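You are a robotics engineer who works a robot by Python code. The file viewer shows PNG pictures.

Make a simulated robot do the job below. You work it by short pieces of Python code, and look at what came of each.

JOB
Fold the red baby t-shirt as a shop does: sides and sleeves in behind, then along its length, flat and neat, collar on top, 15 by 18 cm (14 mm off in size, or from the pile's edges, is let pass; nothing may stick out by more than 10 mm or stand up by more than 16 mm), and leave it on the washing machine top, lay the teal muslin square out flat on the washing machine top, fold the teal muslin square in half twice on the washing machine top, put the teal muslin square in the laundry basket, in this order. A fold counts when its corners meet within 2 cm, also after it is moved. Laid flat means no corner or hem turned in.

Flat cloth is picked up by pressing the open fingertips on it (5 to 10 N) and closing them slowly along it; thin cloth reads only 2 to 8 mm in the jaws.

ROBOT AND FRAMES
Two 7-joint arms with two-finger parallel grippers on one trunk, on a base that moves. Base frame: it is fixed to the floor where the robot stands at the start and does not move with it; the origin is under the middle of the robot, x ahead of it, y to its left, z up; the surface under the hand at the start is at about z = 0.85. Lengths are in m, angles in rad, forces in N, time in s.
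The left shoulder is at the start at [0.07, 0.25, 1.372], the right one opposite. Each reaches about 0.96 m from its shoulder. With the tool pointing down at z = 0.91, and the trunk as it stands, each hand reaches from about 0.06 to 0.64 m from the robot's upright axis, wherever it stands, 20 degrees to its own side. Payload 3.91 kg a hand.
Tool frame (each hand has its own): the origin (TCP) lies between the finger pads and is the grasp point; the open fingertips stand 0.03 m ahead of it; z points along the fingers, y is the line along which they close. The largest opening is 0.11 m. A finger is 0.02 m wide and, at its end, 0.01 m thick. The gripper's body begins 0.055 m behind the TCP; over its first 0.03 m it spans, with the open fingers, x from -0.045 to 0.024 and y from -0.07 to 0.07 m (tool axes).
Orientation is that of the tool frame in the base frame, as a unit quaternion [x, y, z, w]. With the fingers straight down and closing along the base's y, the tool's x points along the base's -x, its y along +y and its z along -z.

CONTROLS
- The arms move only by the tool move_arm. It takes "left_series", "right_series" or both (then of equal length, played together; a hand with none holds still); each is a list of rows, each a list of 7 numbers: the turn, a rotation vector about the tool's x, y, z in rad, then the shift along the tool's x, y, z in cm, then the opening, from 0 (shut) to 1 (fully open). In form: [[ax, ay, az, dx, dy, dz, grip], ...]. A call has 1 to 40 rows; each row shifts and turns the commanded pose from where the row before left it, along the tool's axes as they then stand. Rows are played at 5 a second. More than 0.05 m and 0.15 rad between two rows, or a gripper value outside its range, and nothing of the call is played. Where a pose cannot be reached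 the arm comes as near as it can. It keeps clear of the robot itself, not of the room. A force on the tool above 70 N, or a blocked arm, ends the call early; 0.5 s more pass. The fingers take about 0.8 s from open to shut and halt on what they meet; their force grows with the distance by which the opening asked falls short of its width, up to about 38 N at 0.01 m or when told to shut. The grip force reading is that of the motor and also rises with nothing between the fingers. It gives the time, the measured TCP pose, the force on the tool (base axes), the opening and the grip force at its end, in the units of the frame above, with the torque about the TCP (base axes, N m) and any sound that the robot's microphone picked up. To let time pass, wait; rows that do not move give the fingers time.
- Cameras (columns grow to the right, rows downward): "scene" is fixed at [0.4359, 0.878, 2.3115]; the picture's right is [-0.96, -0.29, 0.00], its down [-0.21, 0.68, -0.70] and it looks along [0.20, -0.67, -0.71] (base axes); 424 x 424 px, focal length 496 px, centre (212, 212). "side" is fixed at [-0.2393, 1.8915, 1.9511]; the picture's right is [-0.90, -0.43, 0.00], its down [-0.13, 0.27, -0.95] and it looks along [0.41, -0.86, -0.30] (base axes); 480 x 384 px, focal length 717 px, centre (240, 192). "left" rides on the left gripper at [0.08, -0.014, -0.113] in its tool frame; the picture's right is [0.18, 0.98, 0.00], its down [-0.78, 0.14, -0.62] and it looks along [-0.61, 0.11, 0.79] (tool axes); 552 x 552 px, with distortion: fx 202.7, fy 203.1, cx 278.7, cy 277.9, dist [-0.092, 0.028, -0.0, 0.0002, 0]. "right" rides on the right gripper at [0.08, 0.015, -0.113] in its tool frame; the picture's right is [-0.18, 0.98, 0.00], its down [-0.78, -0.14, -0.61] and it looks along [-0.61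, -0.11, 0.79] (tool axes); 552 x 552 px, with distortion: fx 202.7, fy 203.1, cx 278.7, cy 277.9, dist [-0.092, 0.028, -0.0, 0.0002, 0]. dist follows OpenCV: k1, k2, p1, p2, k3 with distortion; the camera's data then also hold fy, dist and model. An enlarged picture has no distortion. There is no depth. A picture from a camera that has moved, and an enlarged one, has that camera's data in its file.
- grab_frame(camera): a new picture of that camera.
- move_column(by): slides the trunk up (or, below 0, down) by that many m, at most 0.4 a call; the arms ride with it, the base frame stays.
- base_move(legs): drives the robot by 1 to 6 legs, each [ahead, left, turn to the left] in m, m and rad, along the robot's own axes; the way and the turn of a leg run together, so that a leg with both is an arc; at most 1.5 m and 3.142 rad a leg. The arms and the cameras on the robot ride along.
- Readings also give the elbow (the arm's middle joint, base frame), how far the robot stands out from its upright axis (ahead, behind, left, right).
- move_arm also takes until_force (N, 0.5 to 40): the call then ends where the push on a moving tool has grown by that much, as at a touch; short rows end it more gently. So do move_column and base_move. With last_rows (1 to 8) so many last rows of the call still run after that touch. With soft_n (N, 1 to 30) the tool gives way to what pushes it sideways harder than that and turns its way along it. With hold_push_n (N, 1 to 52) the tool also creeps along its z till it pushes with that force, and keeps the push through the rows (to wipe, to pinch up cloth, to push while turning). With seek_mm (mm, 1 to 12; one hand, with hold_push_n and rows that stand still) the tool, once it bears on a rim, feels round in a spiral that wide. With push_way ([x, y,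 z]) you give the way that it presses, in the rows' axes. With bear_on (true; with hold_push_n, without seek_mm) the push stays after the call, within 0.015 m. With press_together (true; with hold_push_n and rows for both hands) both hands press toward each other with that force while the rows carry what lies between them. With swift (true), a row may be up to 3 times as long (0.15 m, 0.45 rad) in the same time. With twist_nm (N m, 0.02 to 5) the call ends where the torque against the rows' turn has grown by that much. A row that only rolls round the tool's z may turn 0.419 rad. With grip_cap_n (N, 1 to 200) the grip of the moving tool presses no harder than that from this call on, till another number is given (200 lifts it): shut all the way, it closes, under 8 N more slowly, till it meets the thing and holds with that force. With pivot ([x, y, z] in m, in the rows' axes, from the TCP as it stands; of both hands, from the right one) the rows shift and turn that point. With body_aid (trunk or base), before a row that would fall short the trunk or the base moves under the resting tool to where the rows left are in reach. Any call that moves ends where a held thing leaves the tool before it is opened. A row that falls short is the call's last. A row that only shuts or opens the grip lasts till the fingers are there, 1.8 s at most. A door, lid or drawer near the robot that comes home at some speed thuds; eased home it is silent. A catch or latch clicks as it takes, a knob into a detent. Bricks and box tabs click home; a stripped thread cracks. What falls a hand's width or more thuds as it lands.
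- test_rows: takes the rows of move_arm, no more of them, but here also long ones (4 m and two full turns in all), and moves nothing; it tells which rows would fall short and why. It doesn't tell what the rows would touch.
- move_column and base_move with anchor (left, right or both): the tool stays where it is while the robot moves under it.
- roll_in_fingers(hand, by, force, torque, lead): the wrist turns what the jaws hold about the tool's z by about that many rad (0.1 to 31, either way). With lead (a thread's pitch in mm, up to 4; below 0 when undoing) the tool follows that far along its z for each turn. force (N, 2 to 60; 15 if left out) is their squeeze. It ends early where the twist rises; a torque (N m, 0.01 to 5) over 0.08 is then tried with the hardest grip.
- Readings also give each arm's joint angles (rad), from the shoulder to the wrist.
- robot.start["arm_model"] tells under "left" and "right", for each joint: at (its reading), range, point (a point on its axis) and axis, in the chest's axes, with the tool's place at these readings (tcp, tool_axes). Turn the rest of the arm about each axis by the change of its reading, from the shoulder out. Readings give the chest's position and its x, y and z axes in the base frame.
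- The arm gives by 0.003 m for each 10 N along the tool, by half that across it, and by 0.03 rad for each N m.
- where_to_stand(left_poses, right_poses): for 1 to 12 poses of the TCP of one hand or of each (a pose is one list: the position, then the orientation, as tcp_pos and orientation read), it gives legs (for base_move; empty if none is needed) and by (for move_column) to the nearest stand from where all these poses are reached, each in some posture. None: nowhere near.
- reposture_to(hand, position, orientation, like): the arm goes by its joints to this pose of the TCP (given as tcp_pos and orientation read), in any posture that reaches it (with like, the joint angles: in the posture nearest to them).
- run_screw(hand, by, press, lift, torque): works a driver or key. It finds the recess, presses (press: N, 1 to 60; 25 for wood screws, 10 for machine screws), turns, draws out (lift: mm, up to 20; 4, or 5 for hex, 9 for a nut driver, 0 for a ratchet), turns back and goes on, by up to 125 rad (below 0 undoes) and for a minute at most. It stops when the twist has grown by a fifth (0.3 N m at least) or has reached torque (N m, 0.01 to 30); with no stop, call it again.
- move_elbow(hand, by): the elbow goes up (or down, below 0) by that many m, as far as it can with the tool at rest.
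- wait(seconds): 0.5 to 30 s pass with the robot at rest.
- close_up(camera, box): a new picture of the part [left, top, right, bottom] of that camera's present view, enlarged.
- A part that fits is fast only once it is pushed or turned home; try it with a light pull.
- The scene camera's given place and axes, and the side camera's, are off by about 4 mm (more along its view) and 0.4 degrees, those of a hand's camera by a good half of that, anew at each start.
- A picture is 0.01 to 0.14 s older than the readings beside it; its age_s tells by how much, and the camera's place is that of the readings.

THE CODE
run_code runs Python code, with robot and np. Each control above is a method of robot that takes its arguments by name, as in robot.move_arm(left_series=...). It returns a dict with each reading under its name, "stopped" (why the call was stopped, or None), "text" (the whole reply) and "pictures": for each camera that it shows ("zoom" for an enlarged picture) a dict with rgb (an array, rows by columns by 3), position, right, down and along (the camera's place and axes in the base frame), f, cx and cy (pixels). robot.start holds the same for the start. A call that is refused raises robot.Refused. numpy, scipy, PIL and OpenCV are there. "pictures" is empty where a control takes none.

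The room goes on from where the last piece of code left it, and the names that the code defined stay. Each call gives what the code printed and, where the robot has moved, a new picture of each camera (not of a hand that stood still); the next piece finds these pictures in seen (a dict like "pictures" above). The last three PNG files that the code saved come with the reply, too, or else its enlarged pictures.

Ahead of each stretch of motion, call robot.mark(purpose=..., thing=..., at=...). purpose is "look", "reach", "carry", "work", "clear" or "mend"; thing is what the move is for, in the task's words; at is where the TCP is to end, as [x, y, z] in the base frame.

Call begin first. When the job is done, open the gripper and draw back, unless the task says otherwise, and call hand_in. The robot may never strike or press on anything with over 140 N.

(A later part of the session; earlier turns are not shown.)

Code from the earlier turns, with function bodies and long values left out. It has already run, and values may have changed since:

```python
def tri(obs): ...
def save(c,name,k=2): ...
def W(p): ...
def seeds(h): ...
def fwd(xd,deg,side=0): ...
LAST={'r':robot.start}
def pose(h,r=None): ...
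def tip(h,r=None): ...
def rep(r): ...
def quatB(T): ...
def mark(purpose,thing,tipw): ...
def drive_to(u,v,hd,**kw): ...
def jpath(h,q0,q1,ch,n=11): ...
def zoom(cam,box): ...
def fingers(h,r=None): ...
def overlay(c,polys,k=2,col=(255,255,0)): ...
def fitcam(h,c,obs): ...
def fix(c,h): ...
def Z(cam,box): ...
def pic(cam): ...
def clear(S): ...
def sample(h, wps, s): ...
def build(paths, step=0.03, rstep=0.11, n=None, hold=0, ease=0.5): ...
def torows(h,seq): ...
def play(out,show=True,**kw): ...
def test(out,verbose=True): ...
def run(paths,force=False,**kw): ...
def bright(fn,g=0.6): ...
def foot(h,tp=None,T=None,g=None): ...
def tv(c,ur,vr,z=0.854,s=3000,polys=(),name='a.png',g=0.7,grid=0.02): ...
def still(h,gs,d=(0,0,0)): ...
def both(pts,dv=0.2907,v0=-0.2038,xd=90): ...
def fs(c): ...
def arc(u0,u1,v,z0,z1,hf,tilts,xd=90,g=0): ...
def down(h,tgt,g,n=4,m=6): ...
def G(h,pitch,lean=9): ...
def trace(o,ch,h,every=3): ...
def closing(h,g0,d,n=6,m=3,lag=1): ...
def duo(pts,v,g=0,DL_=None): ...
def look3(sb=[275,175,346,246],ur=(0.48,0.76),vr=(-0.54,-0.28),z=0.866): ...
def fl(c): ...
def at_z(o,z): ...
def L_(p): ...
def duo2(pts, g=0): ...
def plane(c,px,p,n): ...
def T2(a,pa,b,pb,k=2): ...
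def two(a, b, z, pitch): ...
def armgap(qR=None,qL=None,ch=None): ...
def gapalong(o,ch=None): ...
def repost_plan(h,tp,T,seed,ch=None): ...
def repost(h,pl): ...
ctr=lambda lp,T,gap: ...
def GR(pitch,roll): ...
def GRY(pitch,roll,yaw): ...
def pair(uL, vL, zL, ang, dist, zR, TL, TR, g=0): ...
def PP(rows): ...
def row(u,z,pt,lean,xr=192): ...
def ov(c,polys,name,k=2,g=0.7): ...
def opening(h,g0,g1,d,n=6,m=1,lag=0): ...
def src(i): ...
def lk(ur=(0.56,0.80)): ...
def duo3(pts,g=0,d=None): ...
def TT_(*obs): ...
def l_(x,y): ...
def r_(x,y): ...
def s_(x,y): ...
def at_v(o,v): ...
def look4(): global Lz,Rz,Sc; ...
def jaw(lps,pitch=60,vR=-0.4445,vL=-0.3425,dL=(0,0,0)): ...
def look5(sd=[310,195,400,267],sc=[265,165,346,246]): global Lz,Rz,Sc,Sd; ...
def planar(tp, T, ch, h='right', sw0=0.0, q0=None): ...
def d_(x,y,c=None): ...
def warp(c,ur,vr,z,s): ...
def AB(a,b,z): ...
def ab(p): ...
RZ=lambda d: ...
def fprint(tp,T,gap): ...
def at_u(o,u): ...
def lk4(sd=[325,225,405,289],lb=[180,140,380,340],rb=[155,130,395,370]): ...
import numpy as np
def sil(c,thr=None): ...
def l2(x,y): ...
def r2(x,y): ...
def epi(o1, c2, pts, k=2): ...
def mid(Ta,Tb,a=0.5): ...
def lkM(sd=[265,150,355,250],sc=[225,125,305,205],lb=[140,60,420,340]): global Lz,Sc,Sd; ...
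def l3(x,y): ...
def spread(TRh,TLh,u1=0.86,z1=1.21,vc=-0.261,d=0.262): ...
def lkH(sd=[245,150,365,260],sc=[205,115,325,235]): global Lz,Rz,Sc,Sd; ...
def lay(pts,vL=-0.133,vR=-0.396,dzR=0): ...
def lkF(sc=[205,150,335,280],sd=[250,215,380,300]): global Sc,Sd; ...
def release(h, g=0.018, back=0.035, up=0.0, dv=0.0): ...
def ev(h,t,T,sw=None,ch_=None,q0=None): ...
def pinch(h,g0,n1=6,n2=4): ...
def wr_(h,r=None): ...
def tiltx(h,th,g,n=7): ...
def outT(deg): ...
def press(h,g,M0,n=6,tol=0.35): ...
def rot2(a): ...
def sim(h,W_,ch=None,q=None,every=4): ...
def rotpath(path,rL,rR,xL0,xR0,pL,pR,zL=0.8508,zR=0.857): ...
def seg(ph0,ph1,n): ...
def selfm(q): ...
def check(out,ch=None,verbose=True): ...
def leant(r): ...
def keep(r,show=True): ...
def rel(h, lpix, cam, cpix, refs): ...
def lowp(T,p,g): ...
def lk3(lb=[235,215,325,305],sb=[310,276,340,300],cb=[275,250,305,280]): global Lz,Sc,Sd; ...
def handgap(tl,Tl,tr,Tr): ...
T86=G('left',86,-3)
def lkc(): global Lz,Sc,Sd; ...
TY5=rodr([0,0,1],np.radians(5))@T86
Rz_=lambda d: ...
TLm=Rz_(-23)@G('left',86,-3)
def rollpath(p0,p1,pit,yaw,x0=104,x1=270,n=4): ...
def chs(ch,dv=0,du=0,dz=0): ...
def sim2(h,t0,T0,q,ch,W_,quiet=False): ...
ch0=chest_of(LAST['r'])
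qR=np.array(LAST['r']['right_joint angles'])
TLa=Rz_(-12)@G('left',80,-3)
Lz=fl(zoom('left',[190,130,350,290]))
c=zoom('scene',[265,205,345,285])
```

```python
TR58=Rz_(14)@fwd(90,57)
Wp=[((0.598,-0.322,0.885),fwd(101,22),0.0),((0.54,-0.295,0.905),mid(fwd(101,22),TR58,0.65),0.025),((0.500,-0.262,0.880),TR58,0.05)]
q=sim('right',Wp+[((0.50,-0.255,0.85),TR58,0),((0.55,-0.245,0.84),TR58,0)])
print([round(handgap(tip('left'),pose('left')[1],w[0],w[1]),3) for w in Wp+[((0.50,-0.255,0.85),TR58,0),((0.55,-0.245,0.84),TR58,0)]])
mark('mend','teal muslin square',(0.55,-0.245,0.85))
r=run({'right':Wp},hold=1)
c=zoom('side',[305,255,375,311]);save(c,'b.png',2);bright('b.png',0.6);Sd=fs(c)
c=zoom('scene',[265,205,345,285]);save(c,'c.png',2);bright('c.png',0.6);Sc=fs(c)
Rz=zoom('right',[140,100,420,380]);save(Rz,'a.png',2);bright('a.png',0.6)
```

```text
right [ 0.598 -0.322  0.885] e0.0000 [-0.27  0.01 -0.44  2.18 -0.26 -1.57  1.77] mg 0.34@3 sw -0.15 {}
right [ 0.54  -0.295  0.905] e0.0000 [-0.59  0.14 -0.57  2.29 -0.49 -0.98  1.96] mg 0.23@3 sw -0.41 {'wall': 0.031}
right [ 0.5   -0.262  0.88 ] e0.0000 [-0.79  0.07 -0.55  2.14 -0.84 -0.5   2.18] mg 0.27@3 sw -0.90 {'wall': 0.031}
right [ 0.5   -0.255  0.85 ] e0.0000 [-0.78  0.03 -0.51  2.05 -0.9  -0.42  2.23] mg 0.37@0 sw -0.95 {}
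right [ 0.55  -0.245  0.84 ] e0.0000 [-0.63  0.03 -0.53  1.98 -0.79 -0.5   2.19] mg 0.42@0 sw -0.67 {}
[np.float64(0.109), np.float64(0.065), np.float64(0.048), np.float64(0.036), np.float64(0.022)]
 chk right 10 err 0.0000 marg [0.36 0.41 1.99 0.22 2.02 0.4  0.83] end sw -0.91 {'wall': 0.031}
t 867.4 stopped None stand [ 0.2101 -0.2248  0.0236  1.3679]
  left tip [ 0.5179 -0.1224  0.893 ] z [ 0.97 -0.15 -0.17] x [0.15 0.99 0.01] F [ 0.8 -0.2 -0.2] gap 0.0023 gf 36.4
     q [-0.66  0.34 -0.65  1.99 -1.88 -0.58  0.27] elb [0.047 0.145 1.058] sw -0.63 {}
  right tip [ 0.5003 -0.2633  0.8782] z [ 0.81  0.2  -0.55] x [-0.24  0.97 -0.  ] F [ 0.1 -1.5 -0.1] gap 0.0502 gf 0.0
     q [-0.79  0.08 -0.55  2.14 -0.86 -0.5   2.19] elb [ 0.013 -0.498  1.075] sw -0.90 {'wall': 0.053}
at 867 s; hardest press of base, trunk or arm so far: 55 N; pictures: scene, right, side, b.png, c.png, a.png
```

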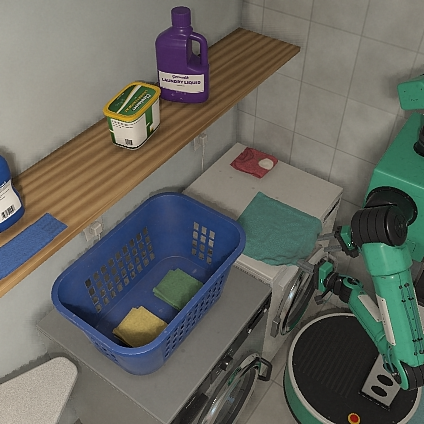

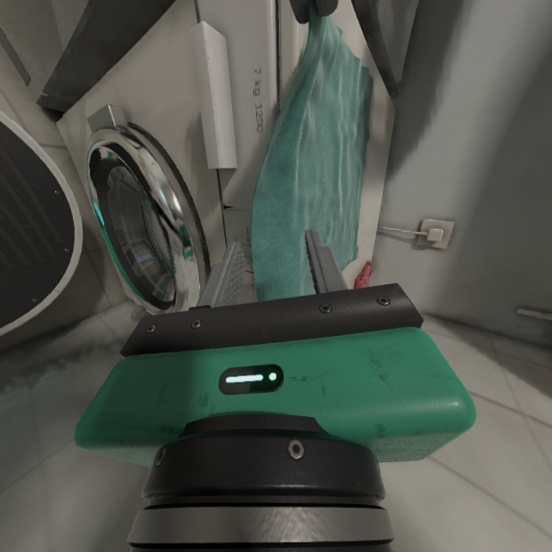

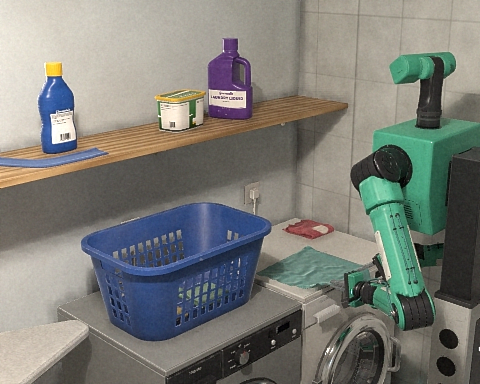

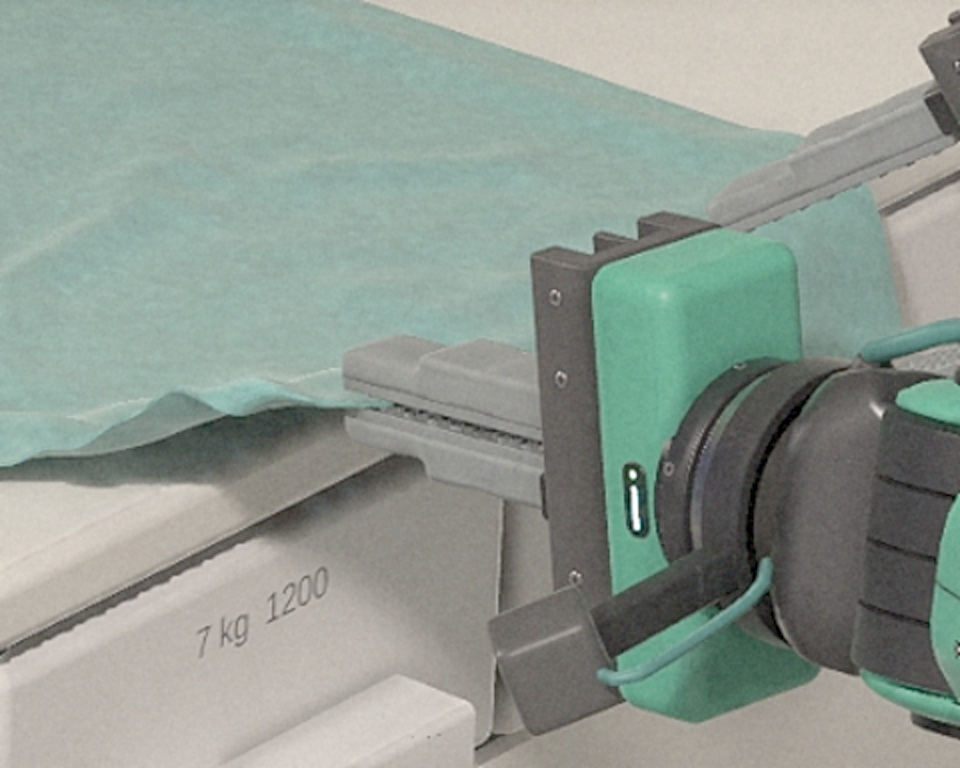

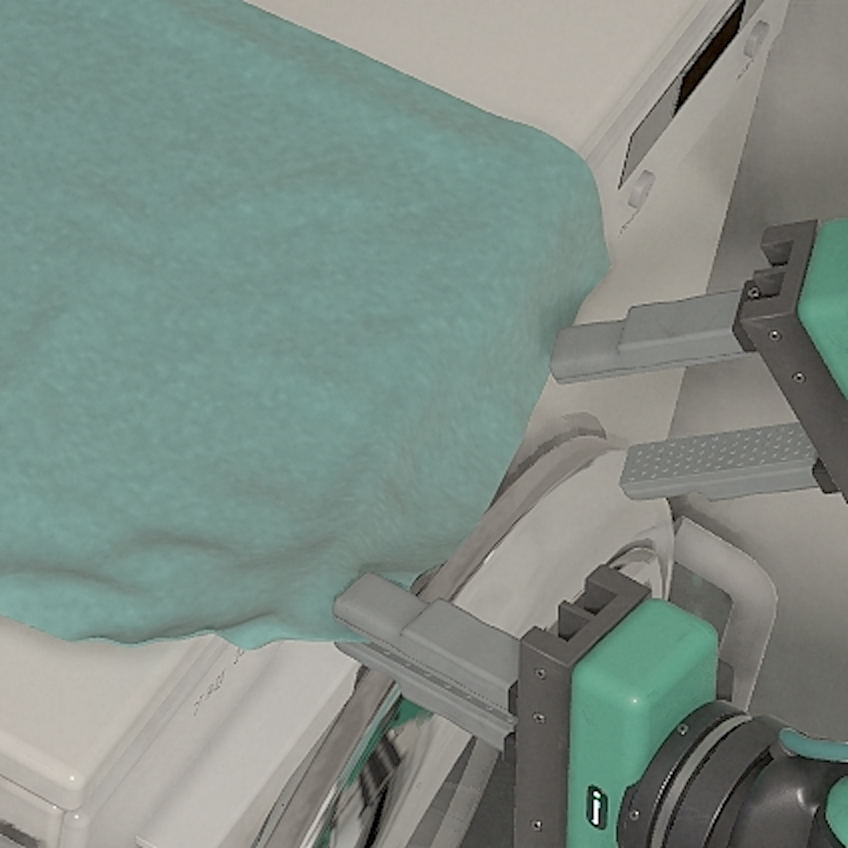

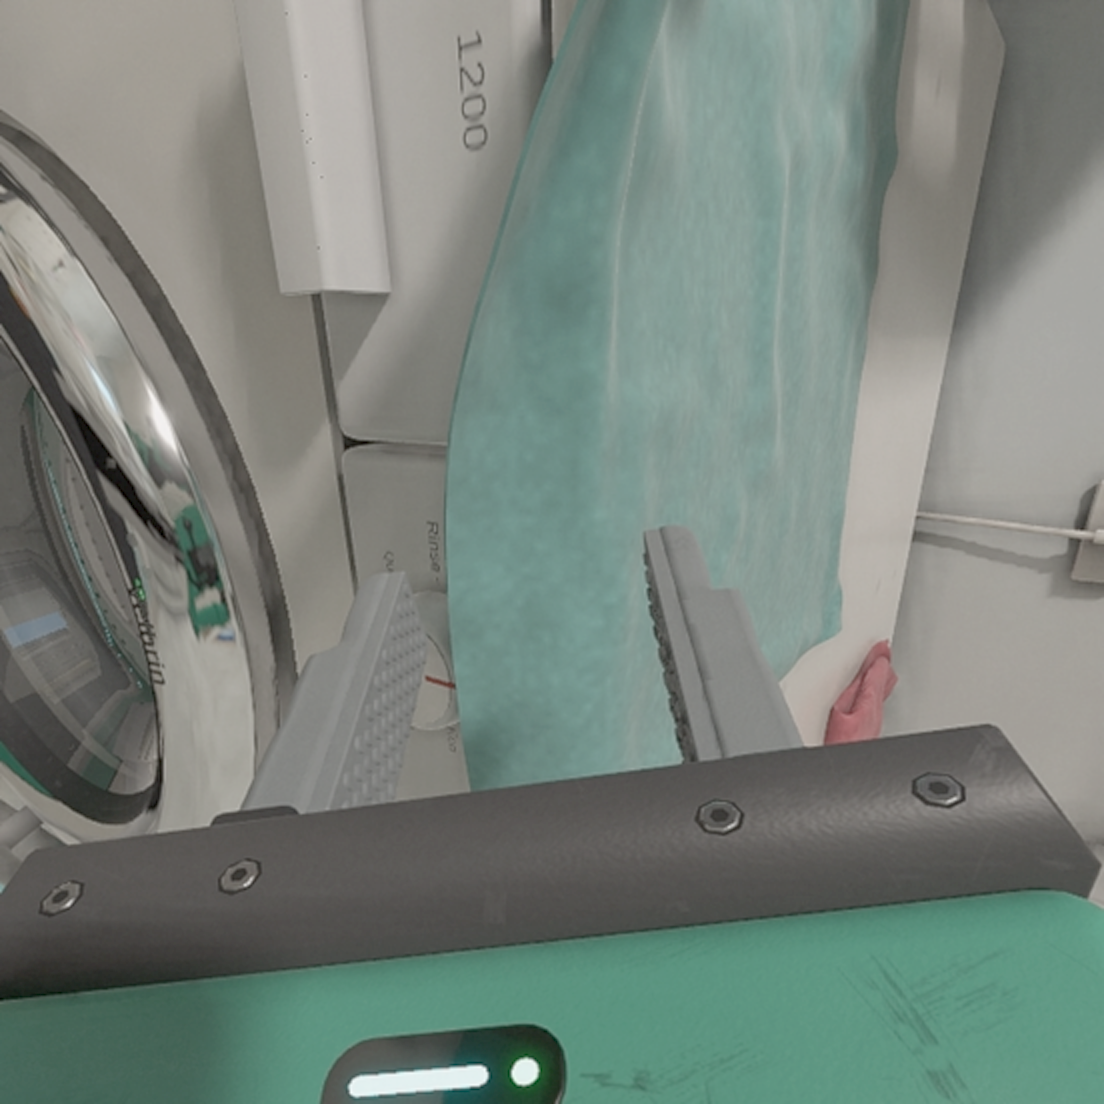

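```python
def curve(pts_a,fa,poly_b,fb):
    pb=np.array(poly_b,float);s=np.r_[0,np.cumsum(np.linalg.norm(np.diff(pb,axis=0),axis=1))];ss=np.linspace(0,s[-1],120)
    pb=np.stack([np.interp(ss,s,pb[:,0]),np.interp(ss,s,pb[:,1])],1);out=[]
    for a in pts_a:
        R_=[tri([fa(*a),fb(*b)]) for b in pb];e=[max(x[1]) for x in R_];i=int(np.argmin(e))
        out.append(W(R_[i][0]));print(a,pb[i].round(),W(R_[i][0]).round(4),round(e[i]*1000,1))
    return np.array(out)
H=curve([(575,0),(520,150),(475,300),(450,440),(447,560),(455,680),(470,785)],r2,[(430,570),(460,545),(490,505),(520,440),(550,372),(575,315),(608,265)],s_)
```

```text
(575, 0) [465. 538.] [ 0.502  -0.1654  0.8871] 0.1
(520, 150) [471. 531.] [ 0.5062 -0.1818  0.8721] 0.1
(475, 300) [483. 514.] [ 0.5107 -0.2047  0.8556] 0.0
(450, 440) [499. 485.] [ 0.5169 -0.2338  0.8393] 0.1
(447, 560) [521. 439.] [ 0.5237 -0.267   0.8284] 0.2
(455, 680) [548. 376.] [ 0.5326 -0.3096  0.8183] 0.2
(470, 785) [583. 303.] [ 0.5405 -0.3555  0.8128] 0.2
at 867 s; hardest press of base, trunk or arm so far: 55 N; pictures: none, as the robot has not moved
```

```python
Wp=[lowp(TR58,(0.495,-0.250,0.838),0.06),lowp(TR58,(0.512,-0.240,0.826),0.066),lowp(TR58,(0.538,-0.232,0.811),0.068)]
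Wp2=[lowp(TR58,(0.539,-0.232,0.830),0.05),lowp(TR58,(0.537,-0.232,0.855),0.02),lowp(TR58,(0.534,-0.232,0.868),0.004)]
print([round(handgap(tip('left'),pose('left')[1],w[0],w[1]),3) for w in Wp+Wp2])
r=run({'right':Wp},step=0.015,hold=1)
c=zoom('scene',[265,205,345,285]);save(c,'c.png',2);bright('c.png',0.6);Sc=fs(c)
Rz=zoom('right',[140,100,420,380]);save(Rz,'a.png',2);bright('a.png',0.6)
```

```text
[np.float64(0.029), np.float64(0.015), np.float64(0.007), np.float64(0.004), np.float64(0.004), np.float64(0.007)]
 chk right 8 err 0.0000 marg [0.38 0.4  2.01 0.4  2.   1.49 0.8 ] end sw -0.68 {'wall': 0.059}
t 869.3 stopped None stand [ 0.2101 -0.2248  0.0236  1.3675]
  left tip [ 0.5182 -0.1223  0.8929] z [ 0.97 -0.15 -0.17] x [0.15 0.99 0.01] F [ 0.5 -0.5 -0.3] gap 0.0023 gf 36.0
     q [-0.66  0.34 -0.65  1.99 -1.88 -0.58  0.27] elb [0.046 0.145 1.058] sw -0.63 {}
  right tip [ 0.5566 -0.2273  0.8388] z [ 0.81  0.21 -0.54] x [-0.24  0.97  0.01] F [-0.  -1.8 -0.1] gap 0.0684 gf 0.1
     q [-0.61 -0.01 -0.55  1.96 -0.82 -0.5   2.18] elb [ 0.067 -0.462  1.031] sw -0.70 {'top': 0.073}
at 869 s; hardest press of base, trunk or arm so far: 55 N; pictures: scene, right, side, c.png, a.png
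```

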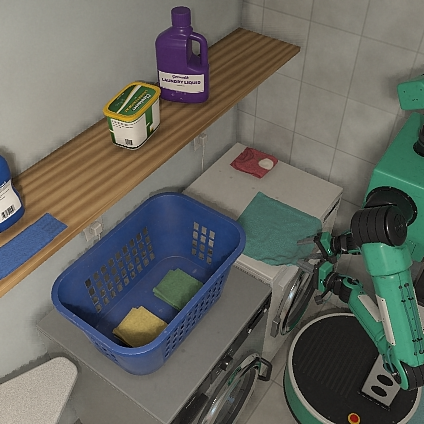

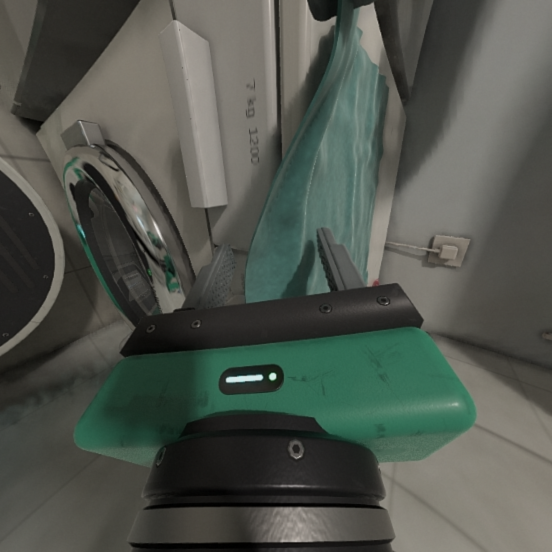

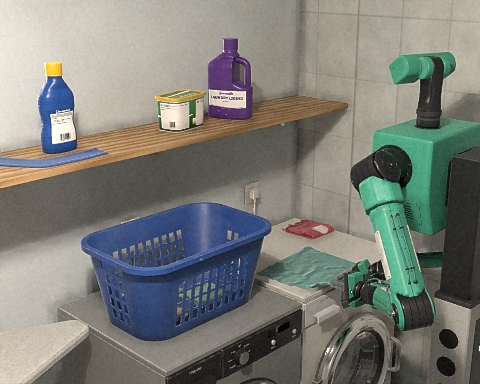

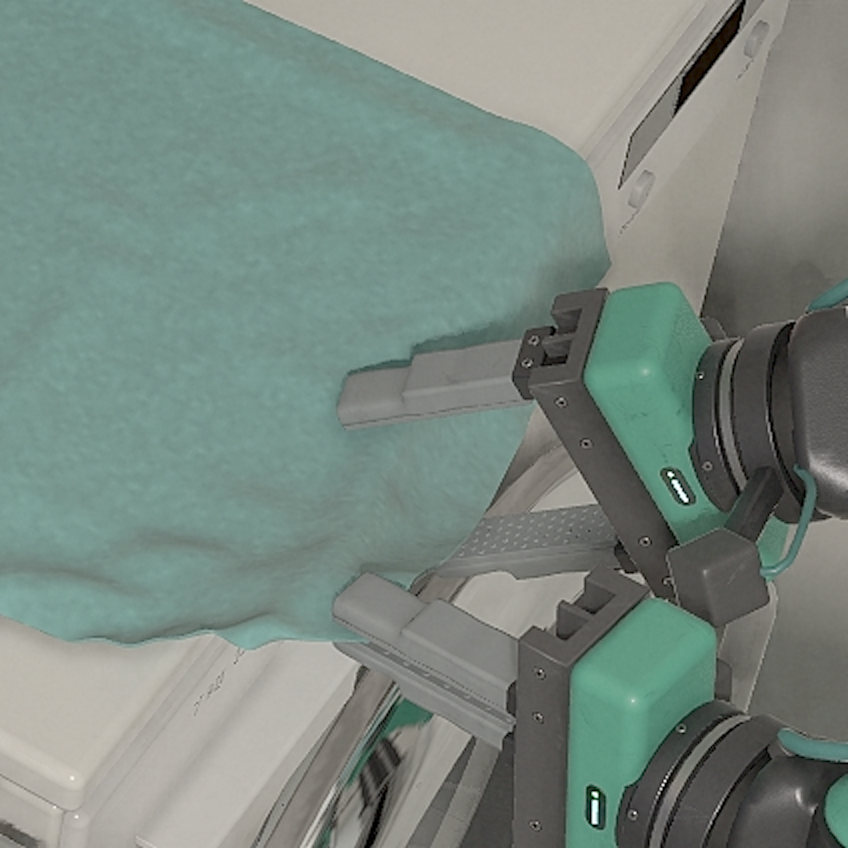

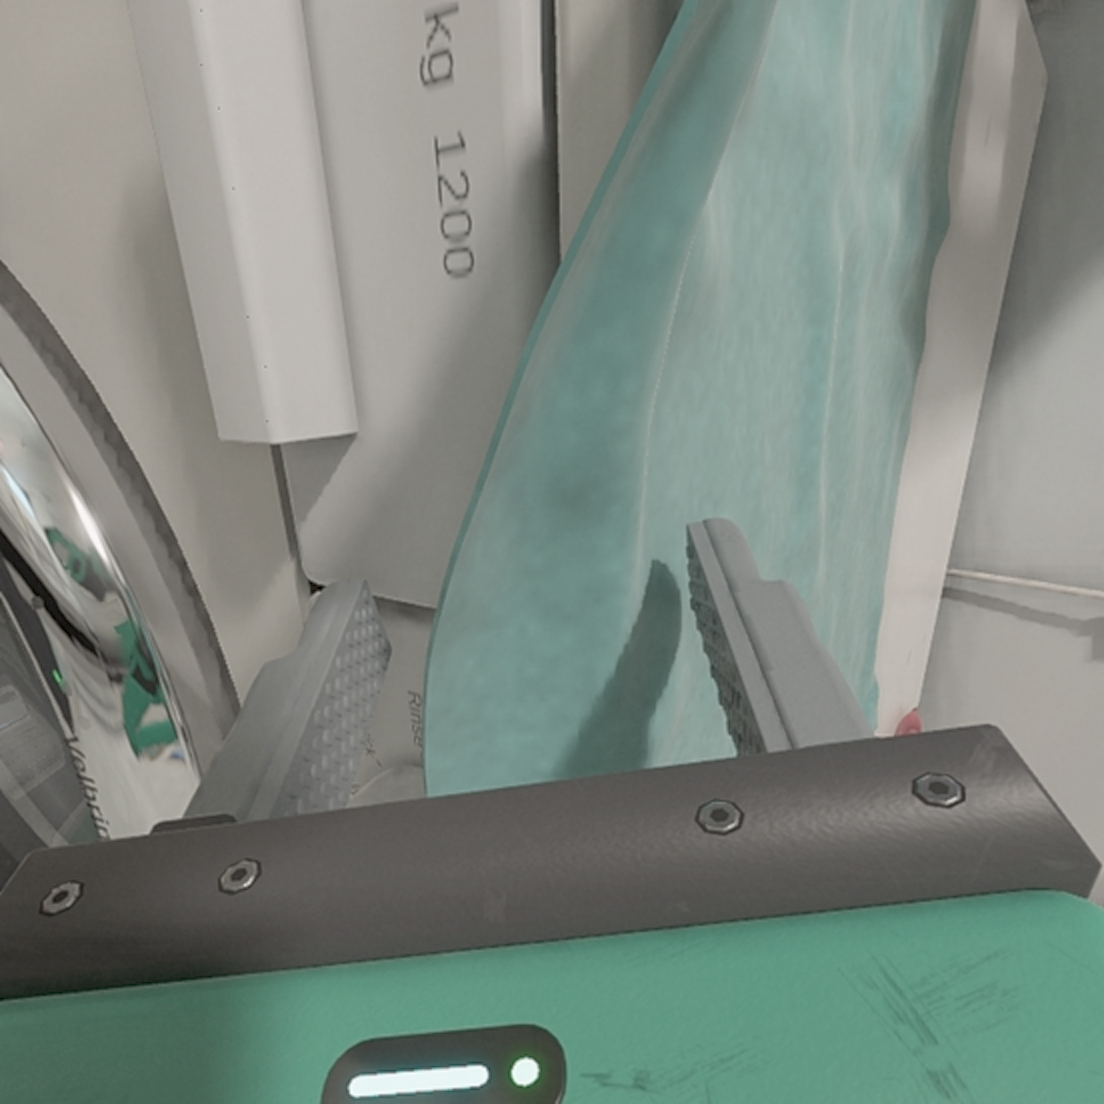

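```python
Wp2=[lowp(TR58,(0.539,-0.234,0.830),0.05),lowp(TR58,(0.537,-0.236,0.855),0.02),lowp(TR58,(0.534,-0.237,0.870),0.004),(np.array((0.535,-0.237,0.873)),TR58,0.0)]
TLm=Rz_(-20)@G('left',84,-3)
WL=[((0.518,-0.119,0.892),mid(TLa,TLm,0.3),0),((0.519,-0.116,0.888),mid(TLa,TLm,0.6),0),((0.52,-0.114,0.885),mid(TLa,TLm,0.9),0),((0.52,-0.114,0.884),TLm,0)]
print([round(handgap(a[0],a[1],w[0],w[1]),3) for a,w in zip(WL,Wp2)])
r=run({'right':Wp2,'left':WL},step=0.012,hold=2)
c=zoom('scene',[265,205,345,285]);save(c,'c.png',2);bright('c.png',0.6);Sc=fs(c)
Rz=zoom('right',[140,20,420,300]);save(Rz,'a.png',2);bright('a.png',0.6)
Lz=fl(zoom('left',[190,130,350,290]));save(Lz,'b.png',2);bright('b.png',0.55)
```

```text
[np.float64(0.013), np.float64(0.024), np.float64(0.035), np.float64(0.037)]
 chk right 7 err 0.0000 marg [0.48 0.4  1.99 0.44 2.06 1.45 0.83] end sw -0.74 {}
 chk left 7 err 0.0000 marg [0.5  0.76 1.84 0.53 0.87 1.41 2.51] end sw -0.26 {}
t 871.0 stopped None stand [ 0.2101 -0.2248  0.0236  1.3682]
  left tip [ 0.5196 -0.1137  0.8841] z [ 0.95 -0.29 -0.11] x [0.29 0.96 0.  ] F [ 0.8 -0.7 -1.1] gap 0.0023 gf 35.9
     q [-0.56  0.51 -0.73  1.94 -2.   -0.6   0.5 ] elb [0.09  0.207 1.059] sw -0.27 {}
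  right tip [ 0.5346 -0.2364  0.8732] z [ 0.82  0.2  -0.54] x [-0.23  0.97 -0.  ] F [ 0.4 -0.7 -0.4] gap 0.002 gf 37.7
     q [-0.68  0.02 -0.58  2.07 -0.84 -0.56  2.17] elb [ 0.045 -0.475  1.047] sw -0.76 {'wall': 0.076}
at 871 s; hardest press of base, trunk or arm so far: 55 N; pictures: scene, right, left, side, c.png, a.png, b.png
```

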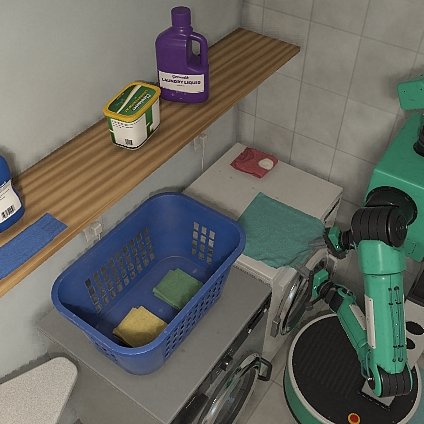

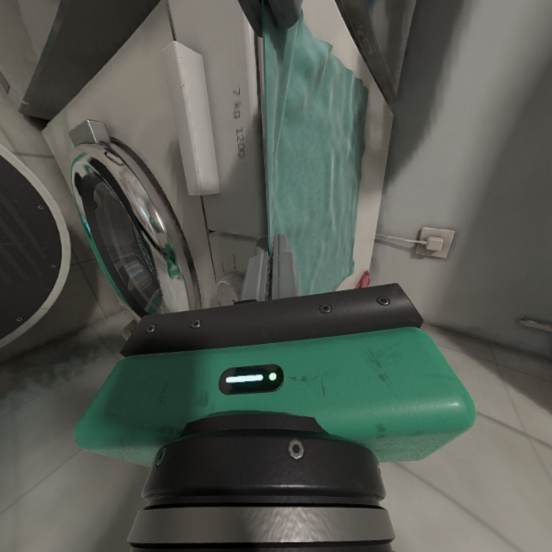

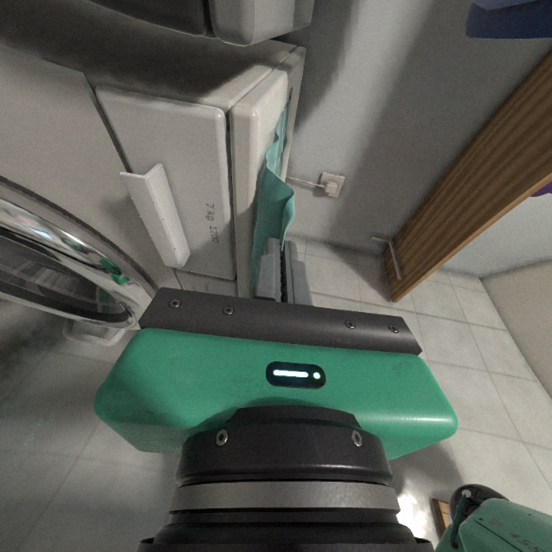

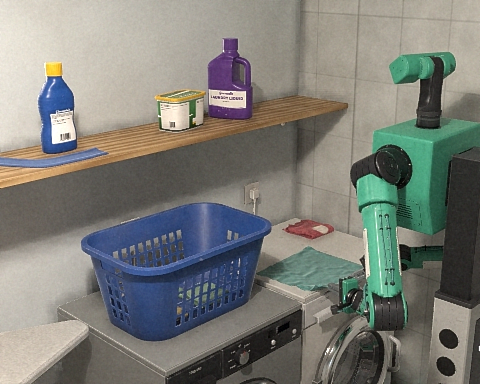

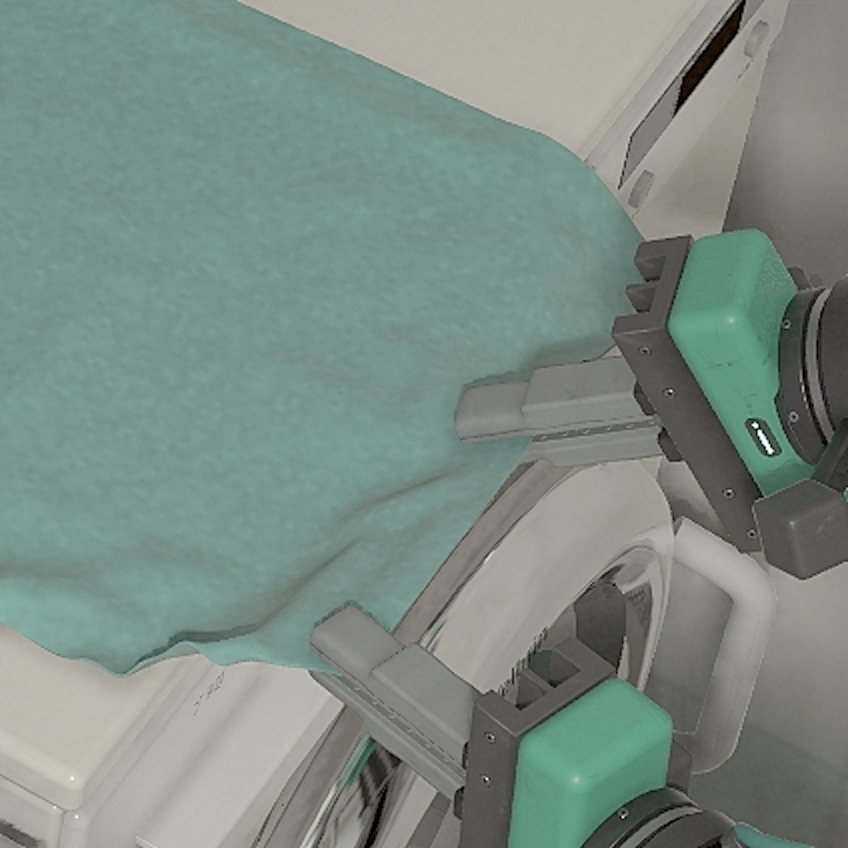

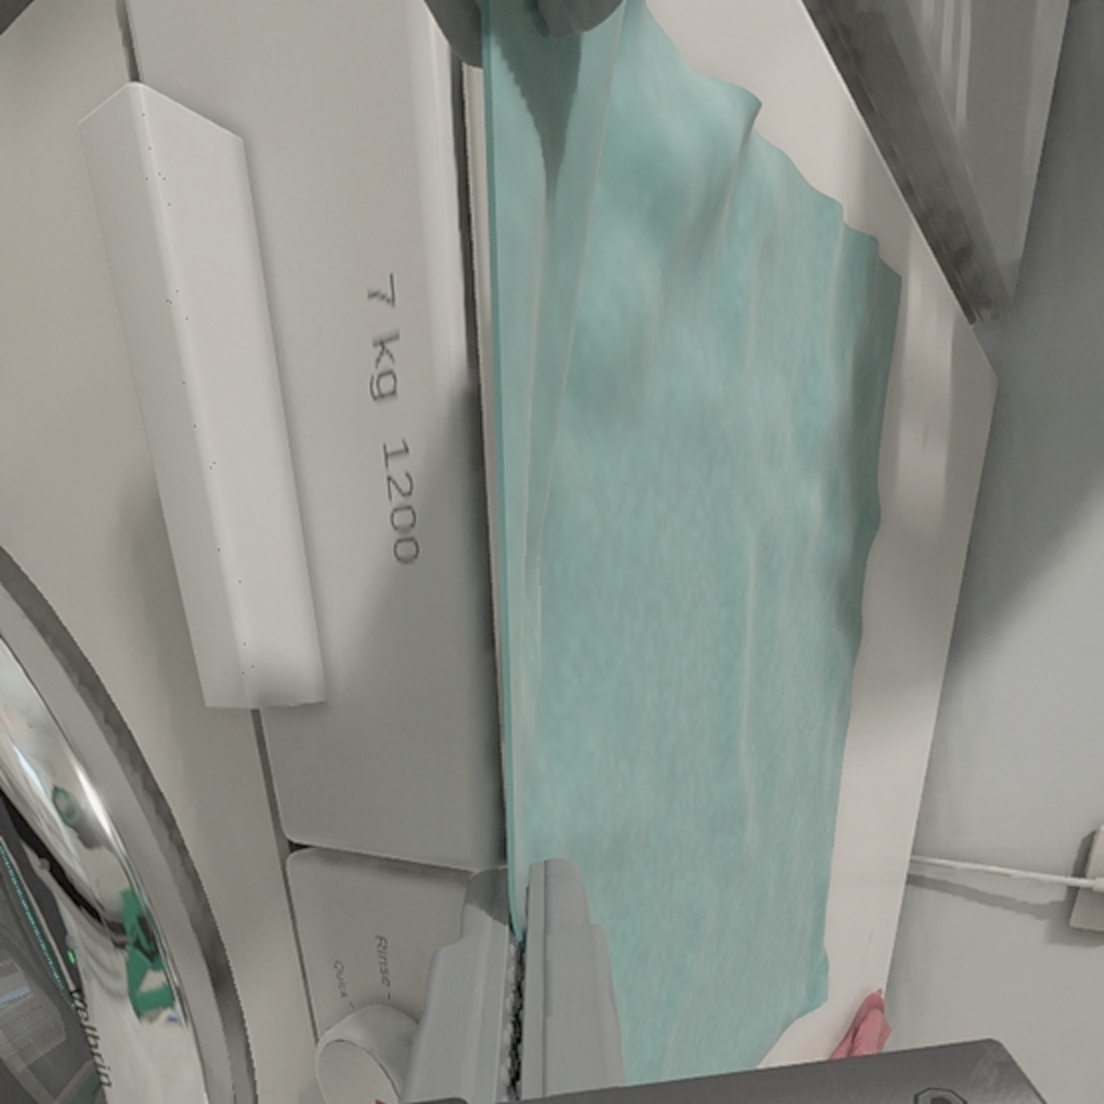

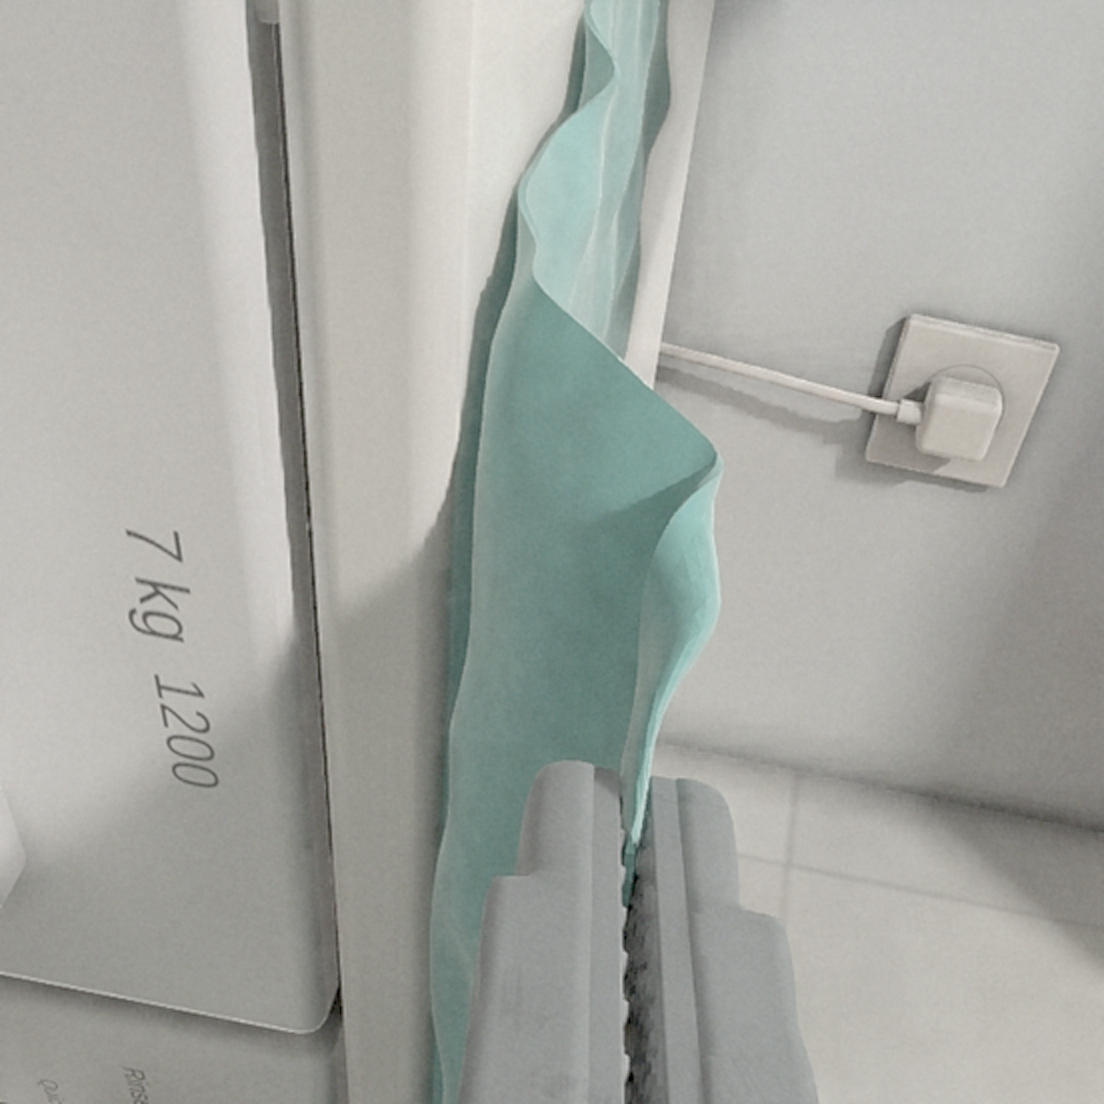

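```python
TLn=Rz_(-24)@G('left',88,-3)
WL=[lowp(TLm,(0.520,-0.116,0.868),0.025),lowp(TLn,(0.520,-0.125,0.835),0.06),lowp(TLn,(0.522,-0.135,0.800),0.085)]
print([round(handgap(a[0],a[1],tip('right'),pose('right')[1]),3) for a in WL])
for vl in (-0.15,-0.16,-0.17,-0.18): print(vl,[round(handgap((0.55,vl,z),TLn,tip('right'),pose('right')[1]),3) for z in (0.84,0.86,0.875)])
r=run({'left':WL},step=0.015,hold=2)
c=zoom('scene',[275,235,335,295]);save(c,'c.png',2);bright('c.png',0.6);Sc=fs(c)
Rz=zoom('right',[170,20,390,240]);save(Rz,'a.png',2);bright('a.png',0.6)
Lz=fl(zoom('left',[160,110,400,350]));save(Lz,'b.png',2);bright('b.png',0.55)
```

```text
[np.float64(0.034), np.float64(0.039), np.float64(0.042)]
-0.15 [np.float64(0.043), np.float64(0.033), np.float64(0.027)]
-0.16 [np.float64(0.036), np.float64(0.026), np.float64(0.02)]
-0.17 [np.float64(0.031), np.float64(0.019), np.float64(0.013)]
-0.18 [np.float64(0.026), np.float64(0.014), np.float64(0.007)]
 chk left 7 err 0.0000 marg [0.6  0.9  1.7  0.58 0.71 1.3  2.29] end sw -0.11 {}
t 872.6 stopped None stand [ 0.2101 -0.2248  0.0236  1.3682]
  left tip [ 0.5236 -0.1359  0.8423] z [ 0.93 -0.36 -0.03] x [ 0.36  0.93 -0.  ] F [ 0.6 -0.3 -0.1] gap 0.085 gf 0.0
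     q [-0.41  0.5  -0.88  1.74 -2.15 -0.72  0.71] elb [0.135 0.205 1.036] sw -0.12 {}
  right tip [ 0.5348 -0.2365  0.8729] z [ 0.82  0.2  -0.54] x [-0.23  0.97 -0.  ] F [ 0.4 -1.4 -0.1] gap 0.002 gf 38.3
     q [-0.68  0.02 -0.58  2.07 -0.84 -0.56  2.17] elb [ 0.045 -0.475  1.047] sw -0.76 {'wall': 0.076}
at 873 s; hardest press of base, trunk or arm so far: 55 N; pictures: scene, left, side, c.png, a.png, b.png
```

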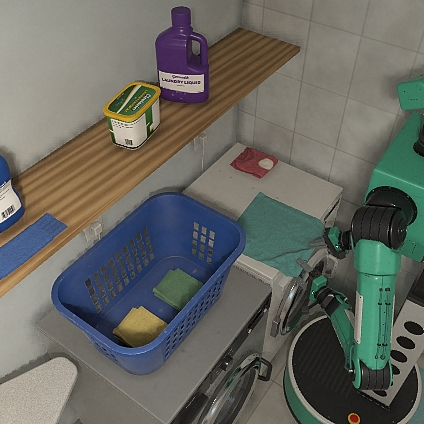

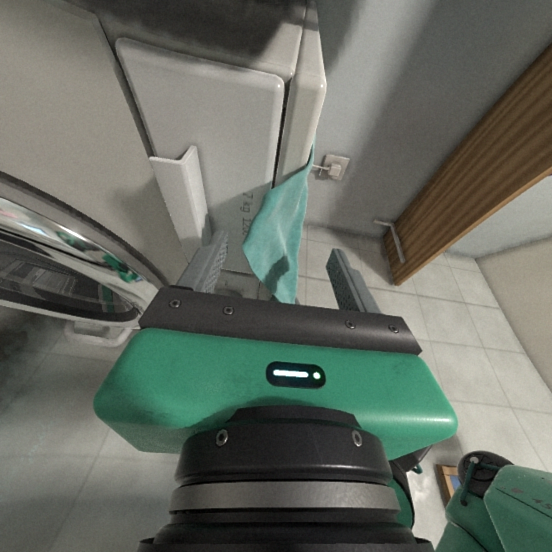

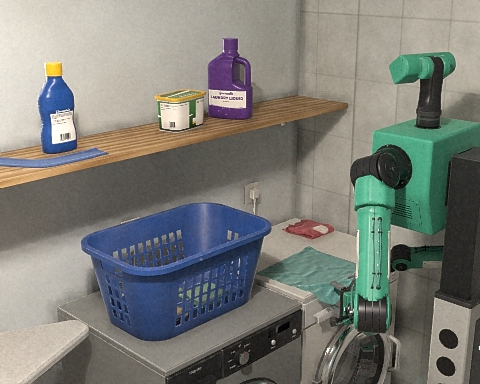

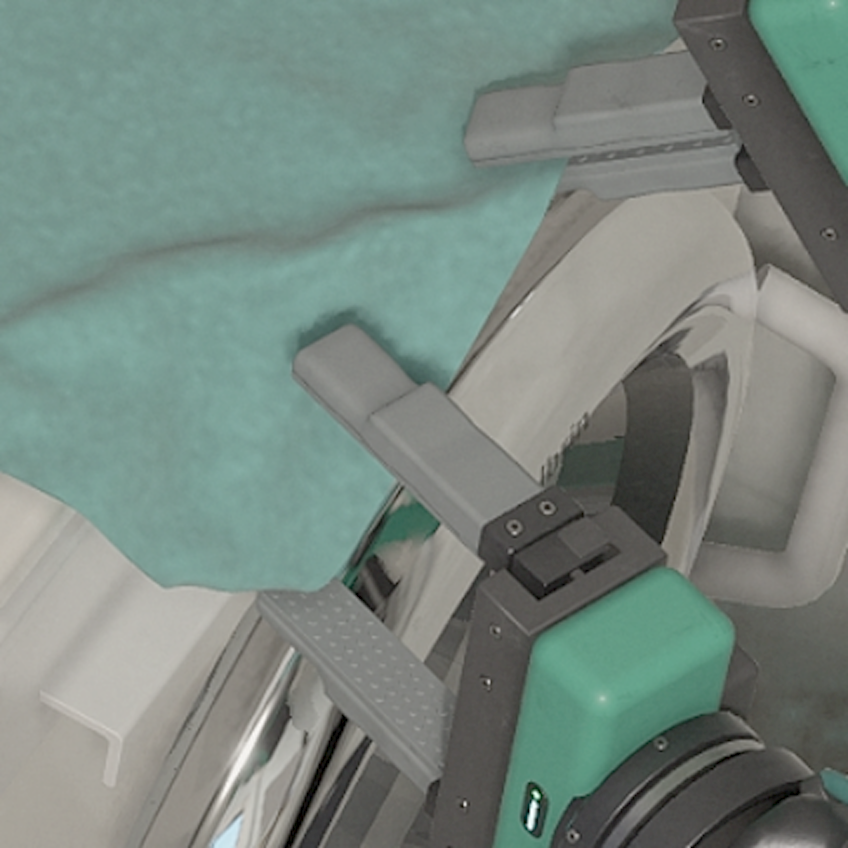

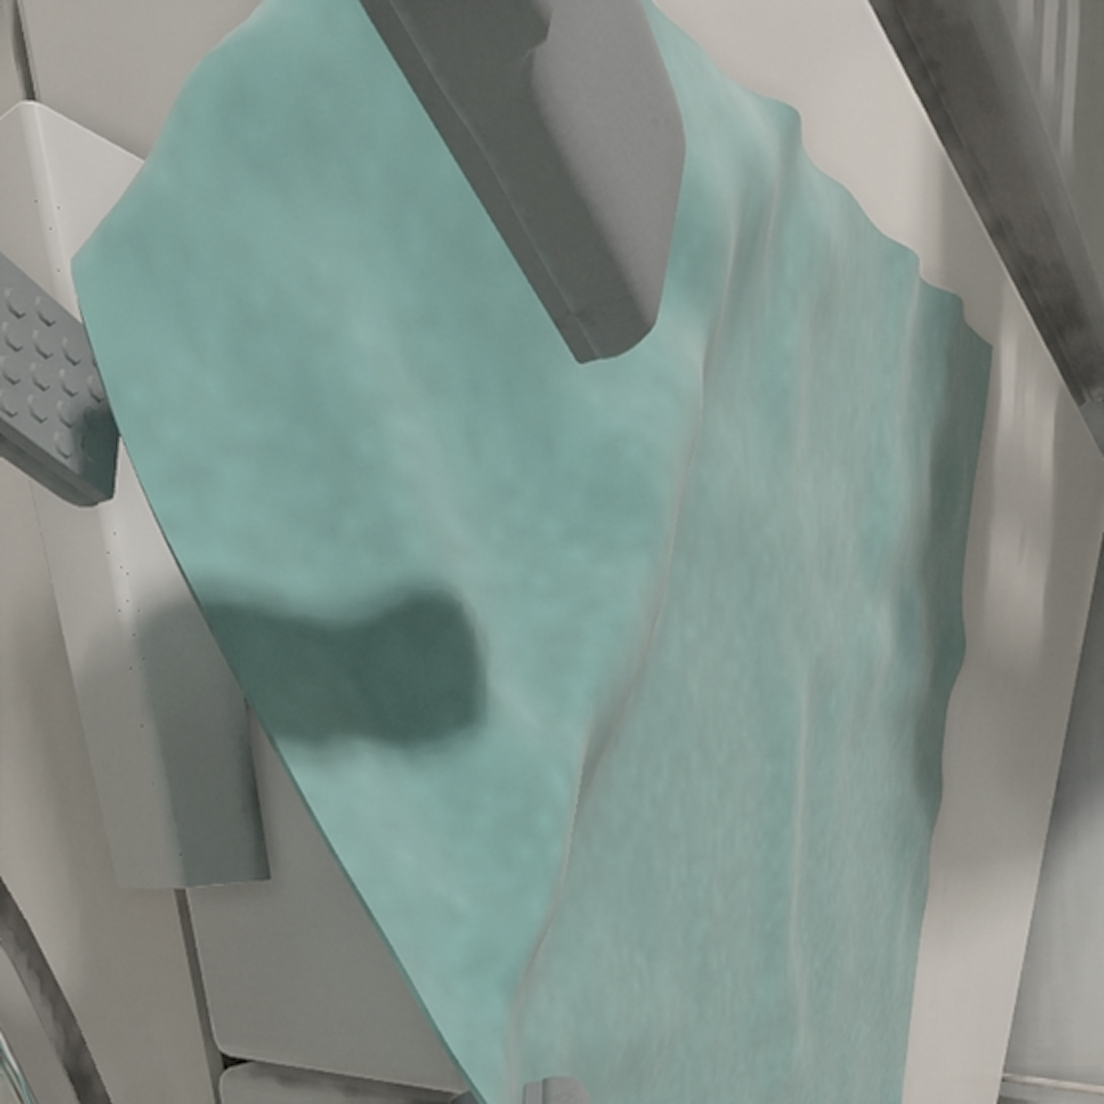

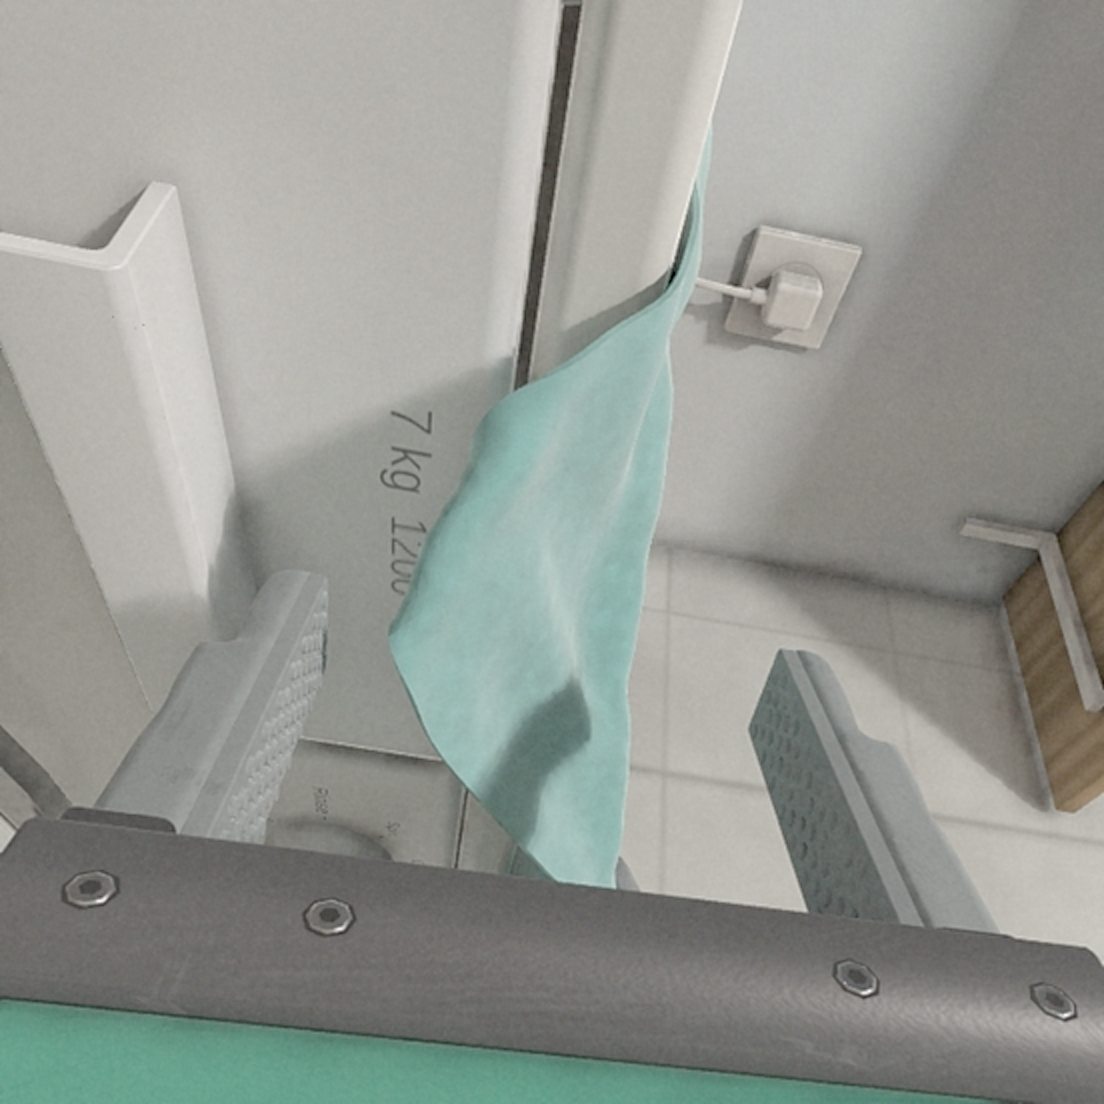

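```python
H=curve([(388,638),(410,700),(440,760),(490,815),(555,880)],l2,[(72,262),(95,360),(125,450),(200,610),(330,850),(480,1100)],r2)
print(L_(H).round(4))
H2=curve([(388,638),(410,700),(440,760),(490,815),(555,880)],l2,[(310,592),(335,578),(395,490),(450,385),(510,270),(565,160)],s_)
print(L_(H2).round(4))
```

```text
(388, 638) [ 72. 262.] [ 0.5179 -0.1152  0.8183] 2.9
(410, 700) [ 72. 262.] [ 0.5109 -0.1196  0.8248] 1.0
(440, 760) [ 77. 285.] [ 0.5047 -0.1256  0.8319] 0.0
(490, 815) [ 72. 262.] [ 0.4971 -0.1283  0.8418] 0.0
(555, 880) [ 72. 262.] [ 0.4888 -0.1335  0.8541] 0.7
[[ 0.5099 -0.1262  0.8133]
 [ 0.5029 -0.1306  0.8198]
 [ 0.4967 -0.1366  0.8269]
 [ 0.4891 -0.1393  0.8368]
 [ 0.4808 -0.1445  0.8491]]
(388, 638) [310. 592.] [ 0.5084 -0.101   0.8224] 0.6
(410, 700) [338. 574.] [ 0.5038 -0.1081  0.8266] 0.0
(440, 760) [369. 528.] [ 0.5028 -0.1222  0.8321] 0.2
(490, 815) [405. 470.] [ 0.5018 -0.1369  0.8421] 0.1
(555, 880) [455. 376.] [ 0.5019 -0.1602  0.858 ] 0.0
[[ 0.5004 -0.112   0.8174]
 [ 0.4958 -0.1191  0.8216]
 [ 0.4948 -0.1332  0.8271]
 [ 0.4938 -0.1479  0.8371]
 [ 0.4939 -0.1712  0.853 ]]
at 873 s; hardest press of base, trunk or arm so far: 55 N; pictures: none, as the robot has not moved
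```

```python
WL=[lowp(TLn,(0.534,-0.168,0.812),0.075),lowp(TLn,(0.534,-0.170,0.840),0.045),lowp(TLn,(0.532,-0.163,0.868),0.008)]
print([round(handgap(a[0],a[1],tip('right'),pose('right')[1]),3) for a in WL])
r=run({'left':WL},step=0.012,hold=2)
def lkd():
    global Lz,Rz,Sc
    c=zoom('scene',[280,238,330,288]);save(c,'c.png',2);bright('c.png',0.6);Sc=fs(c)
    Rz=zoom('right',[180,0,380,200]);save(Rz,'a.png',2);bright('a.png',0.6)
    Lz=fl(zoom('left',[190,150,350,310]));save(Lz,'b.png',2);bright('b.png',0.55)
lkd()
```

```text
[np.float64(0.018), np.float64(0.009), np.float64(0.008)]
 chk left 9 err 0.0000 marg [0.71 0.83 1.69 0.7  0.72 1.3  2.31] end sw -0.21 {}
t 874.5 stopped None stand [ 0.2101 -0.2248  0.0236  1.3686]
  left tip [ 0.5324 -0.1627  0.872 ] z [ 0.93 -0.35 -0.04] x [ 0.35  0.94 -0.  ] F [ 0.4 -0.4 -0.4] gap 0.0084 gf 0.1
     q [-0.45  0.44 -0.83  1.82 -2.11 -0.63  0.59] elb [0.121 0.183 1.032] sw -0.24 {}
  right tip [ 0.5347 -0.2366  0.8729] z [ 0.82  0.2  -0.54] x [-0.23  0.97 -0.  ] F [ 0.  -1.4 -0.1] gap 0.002 gf 38.2
     q [-0.68  0.02 -0.58  2.07 -0.84 -0.56  2.18] elb [ 0.045 -0.475  1.048] sw -0.76 {'wall': 0.076}
at 875 s; hardest press of base, trunk or arm so far: 55 N; pictures: scene, left, side, c.png, a.png, b.png
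```

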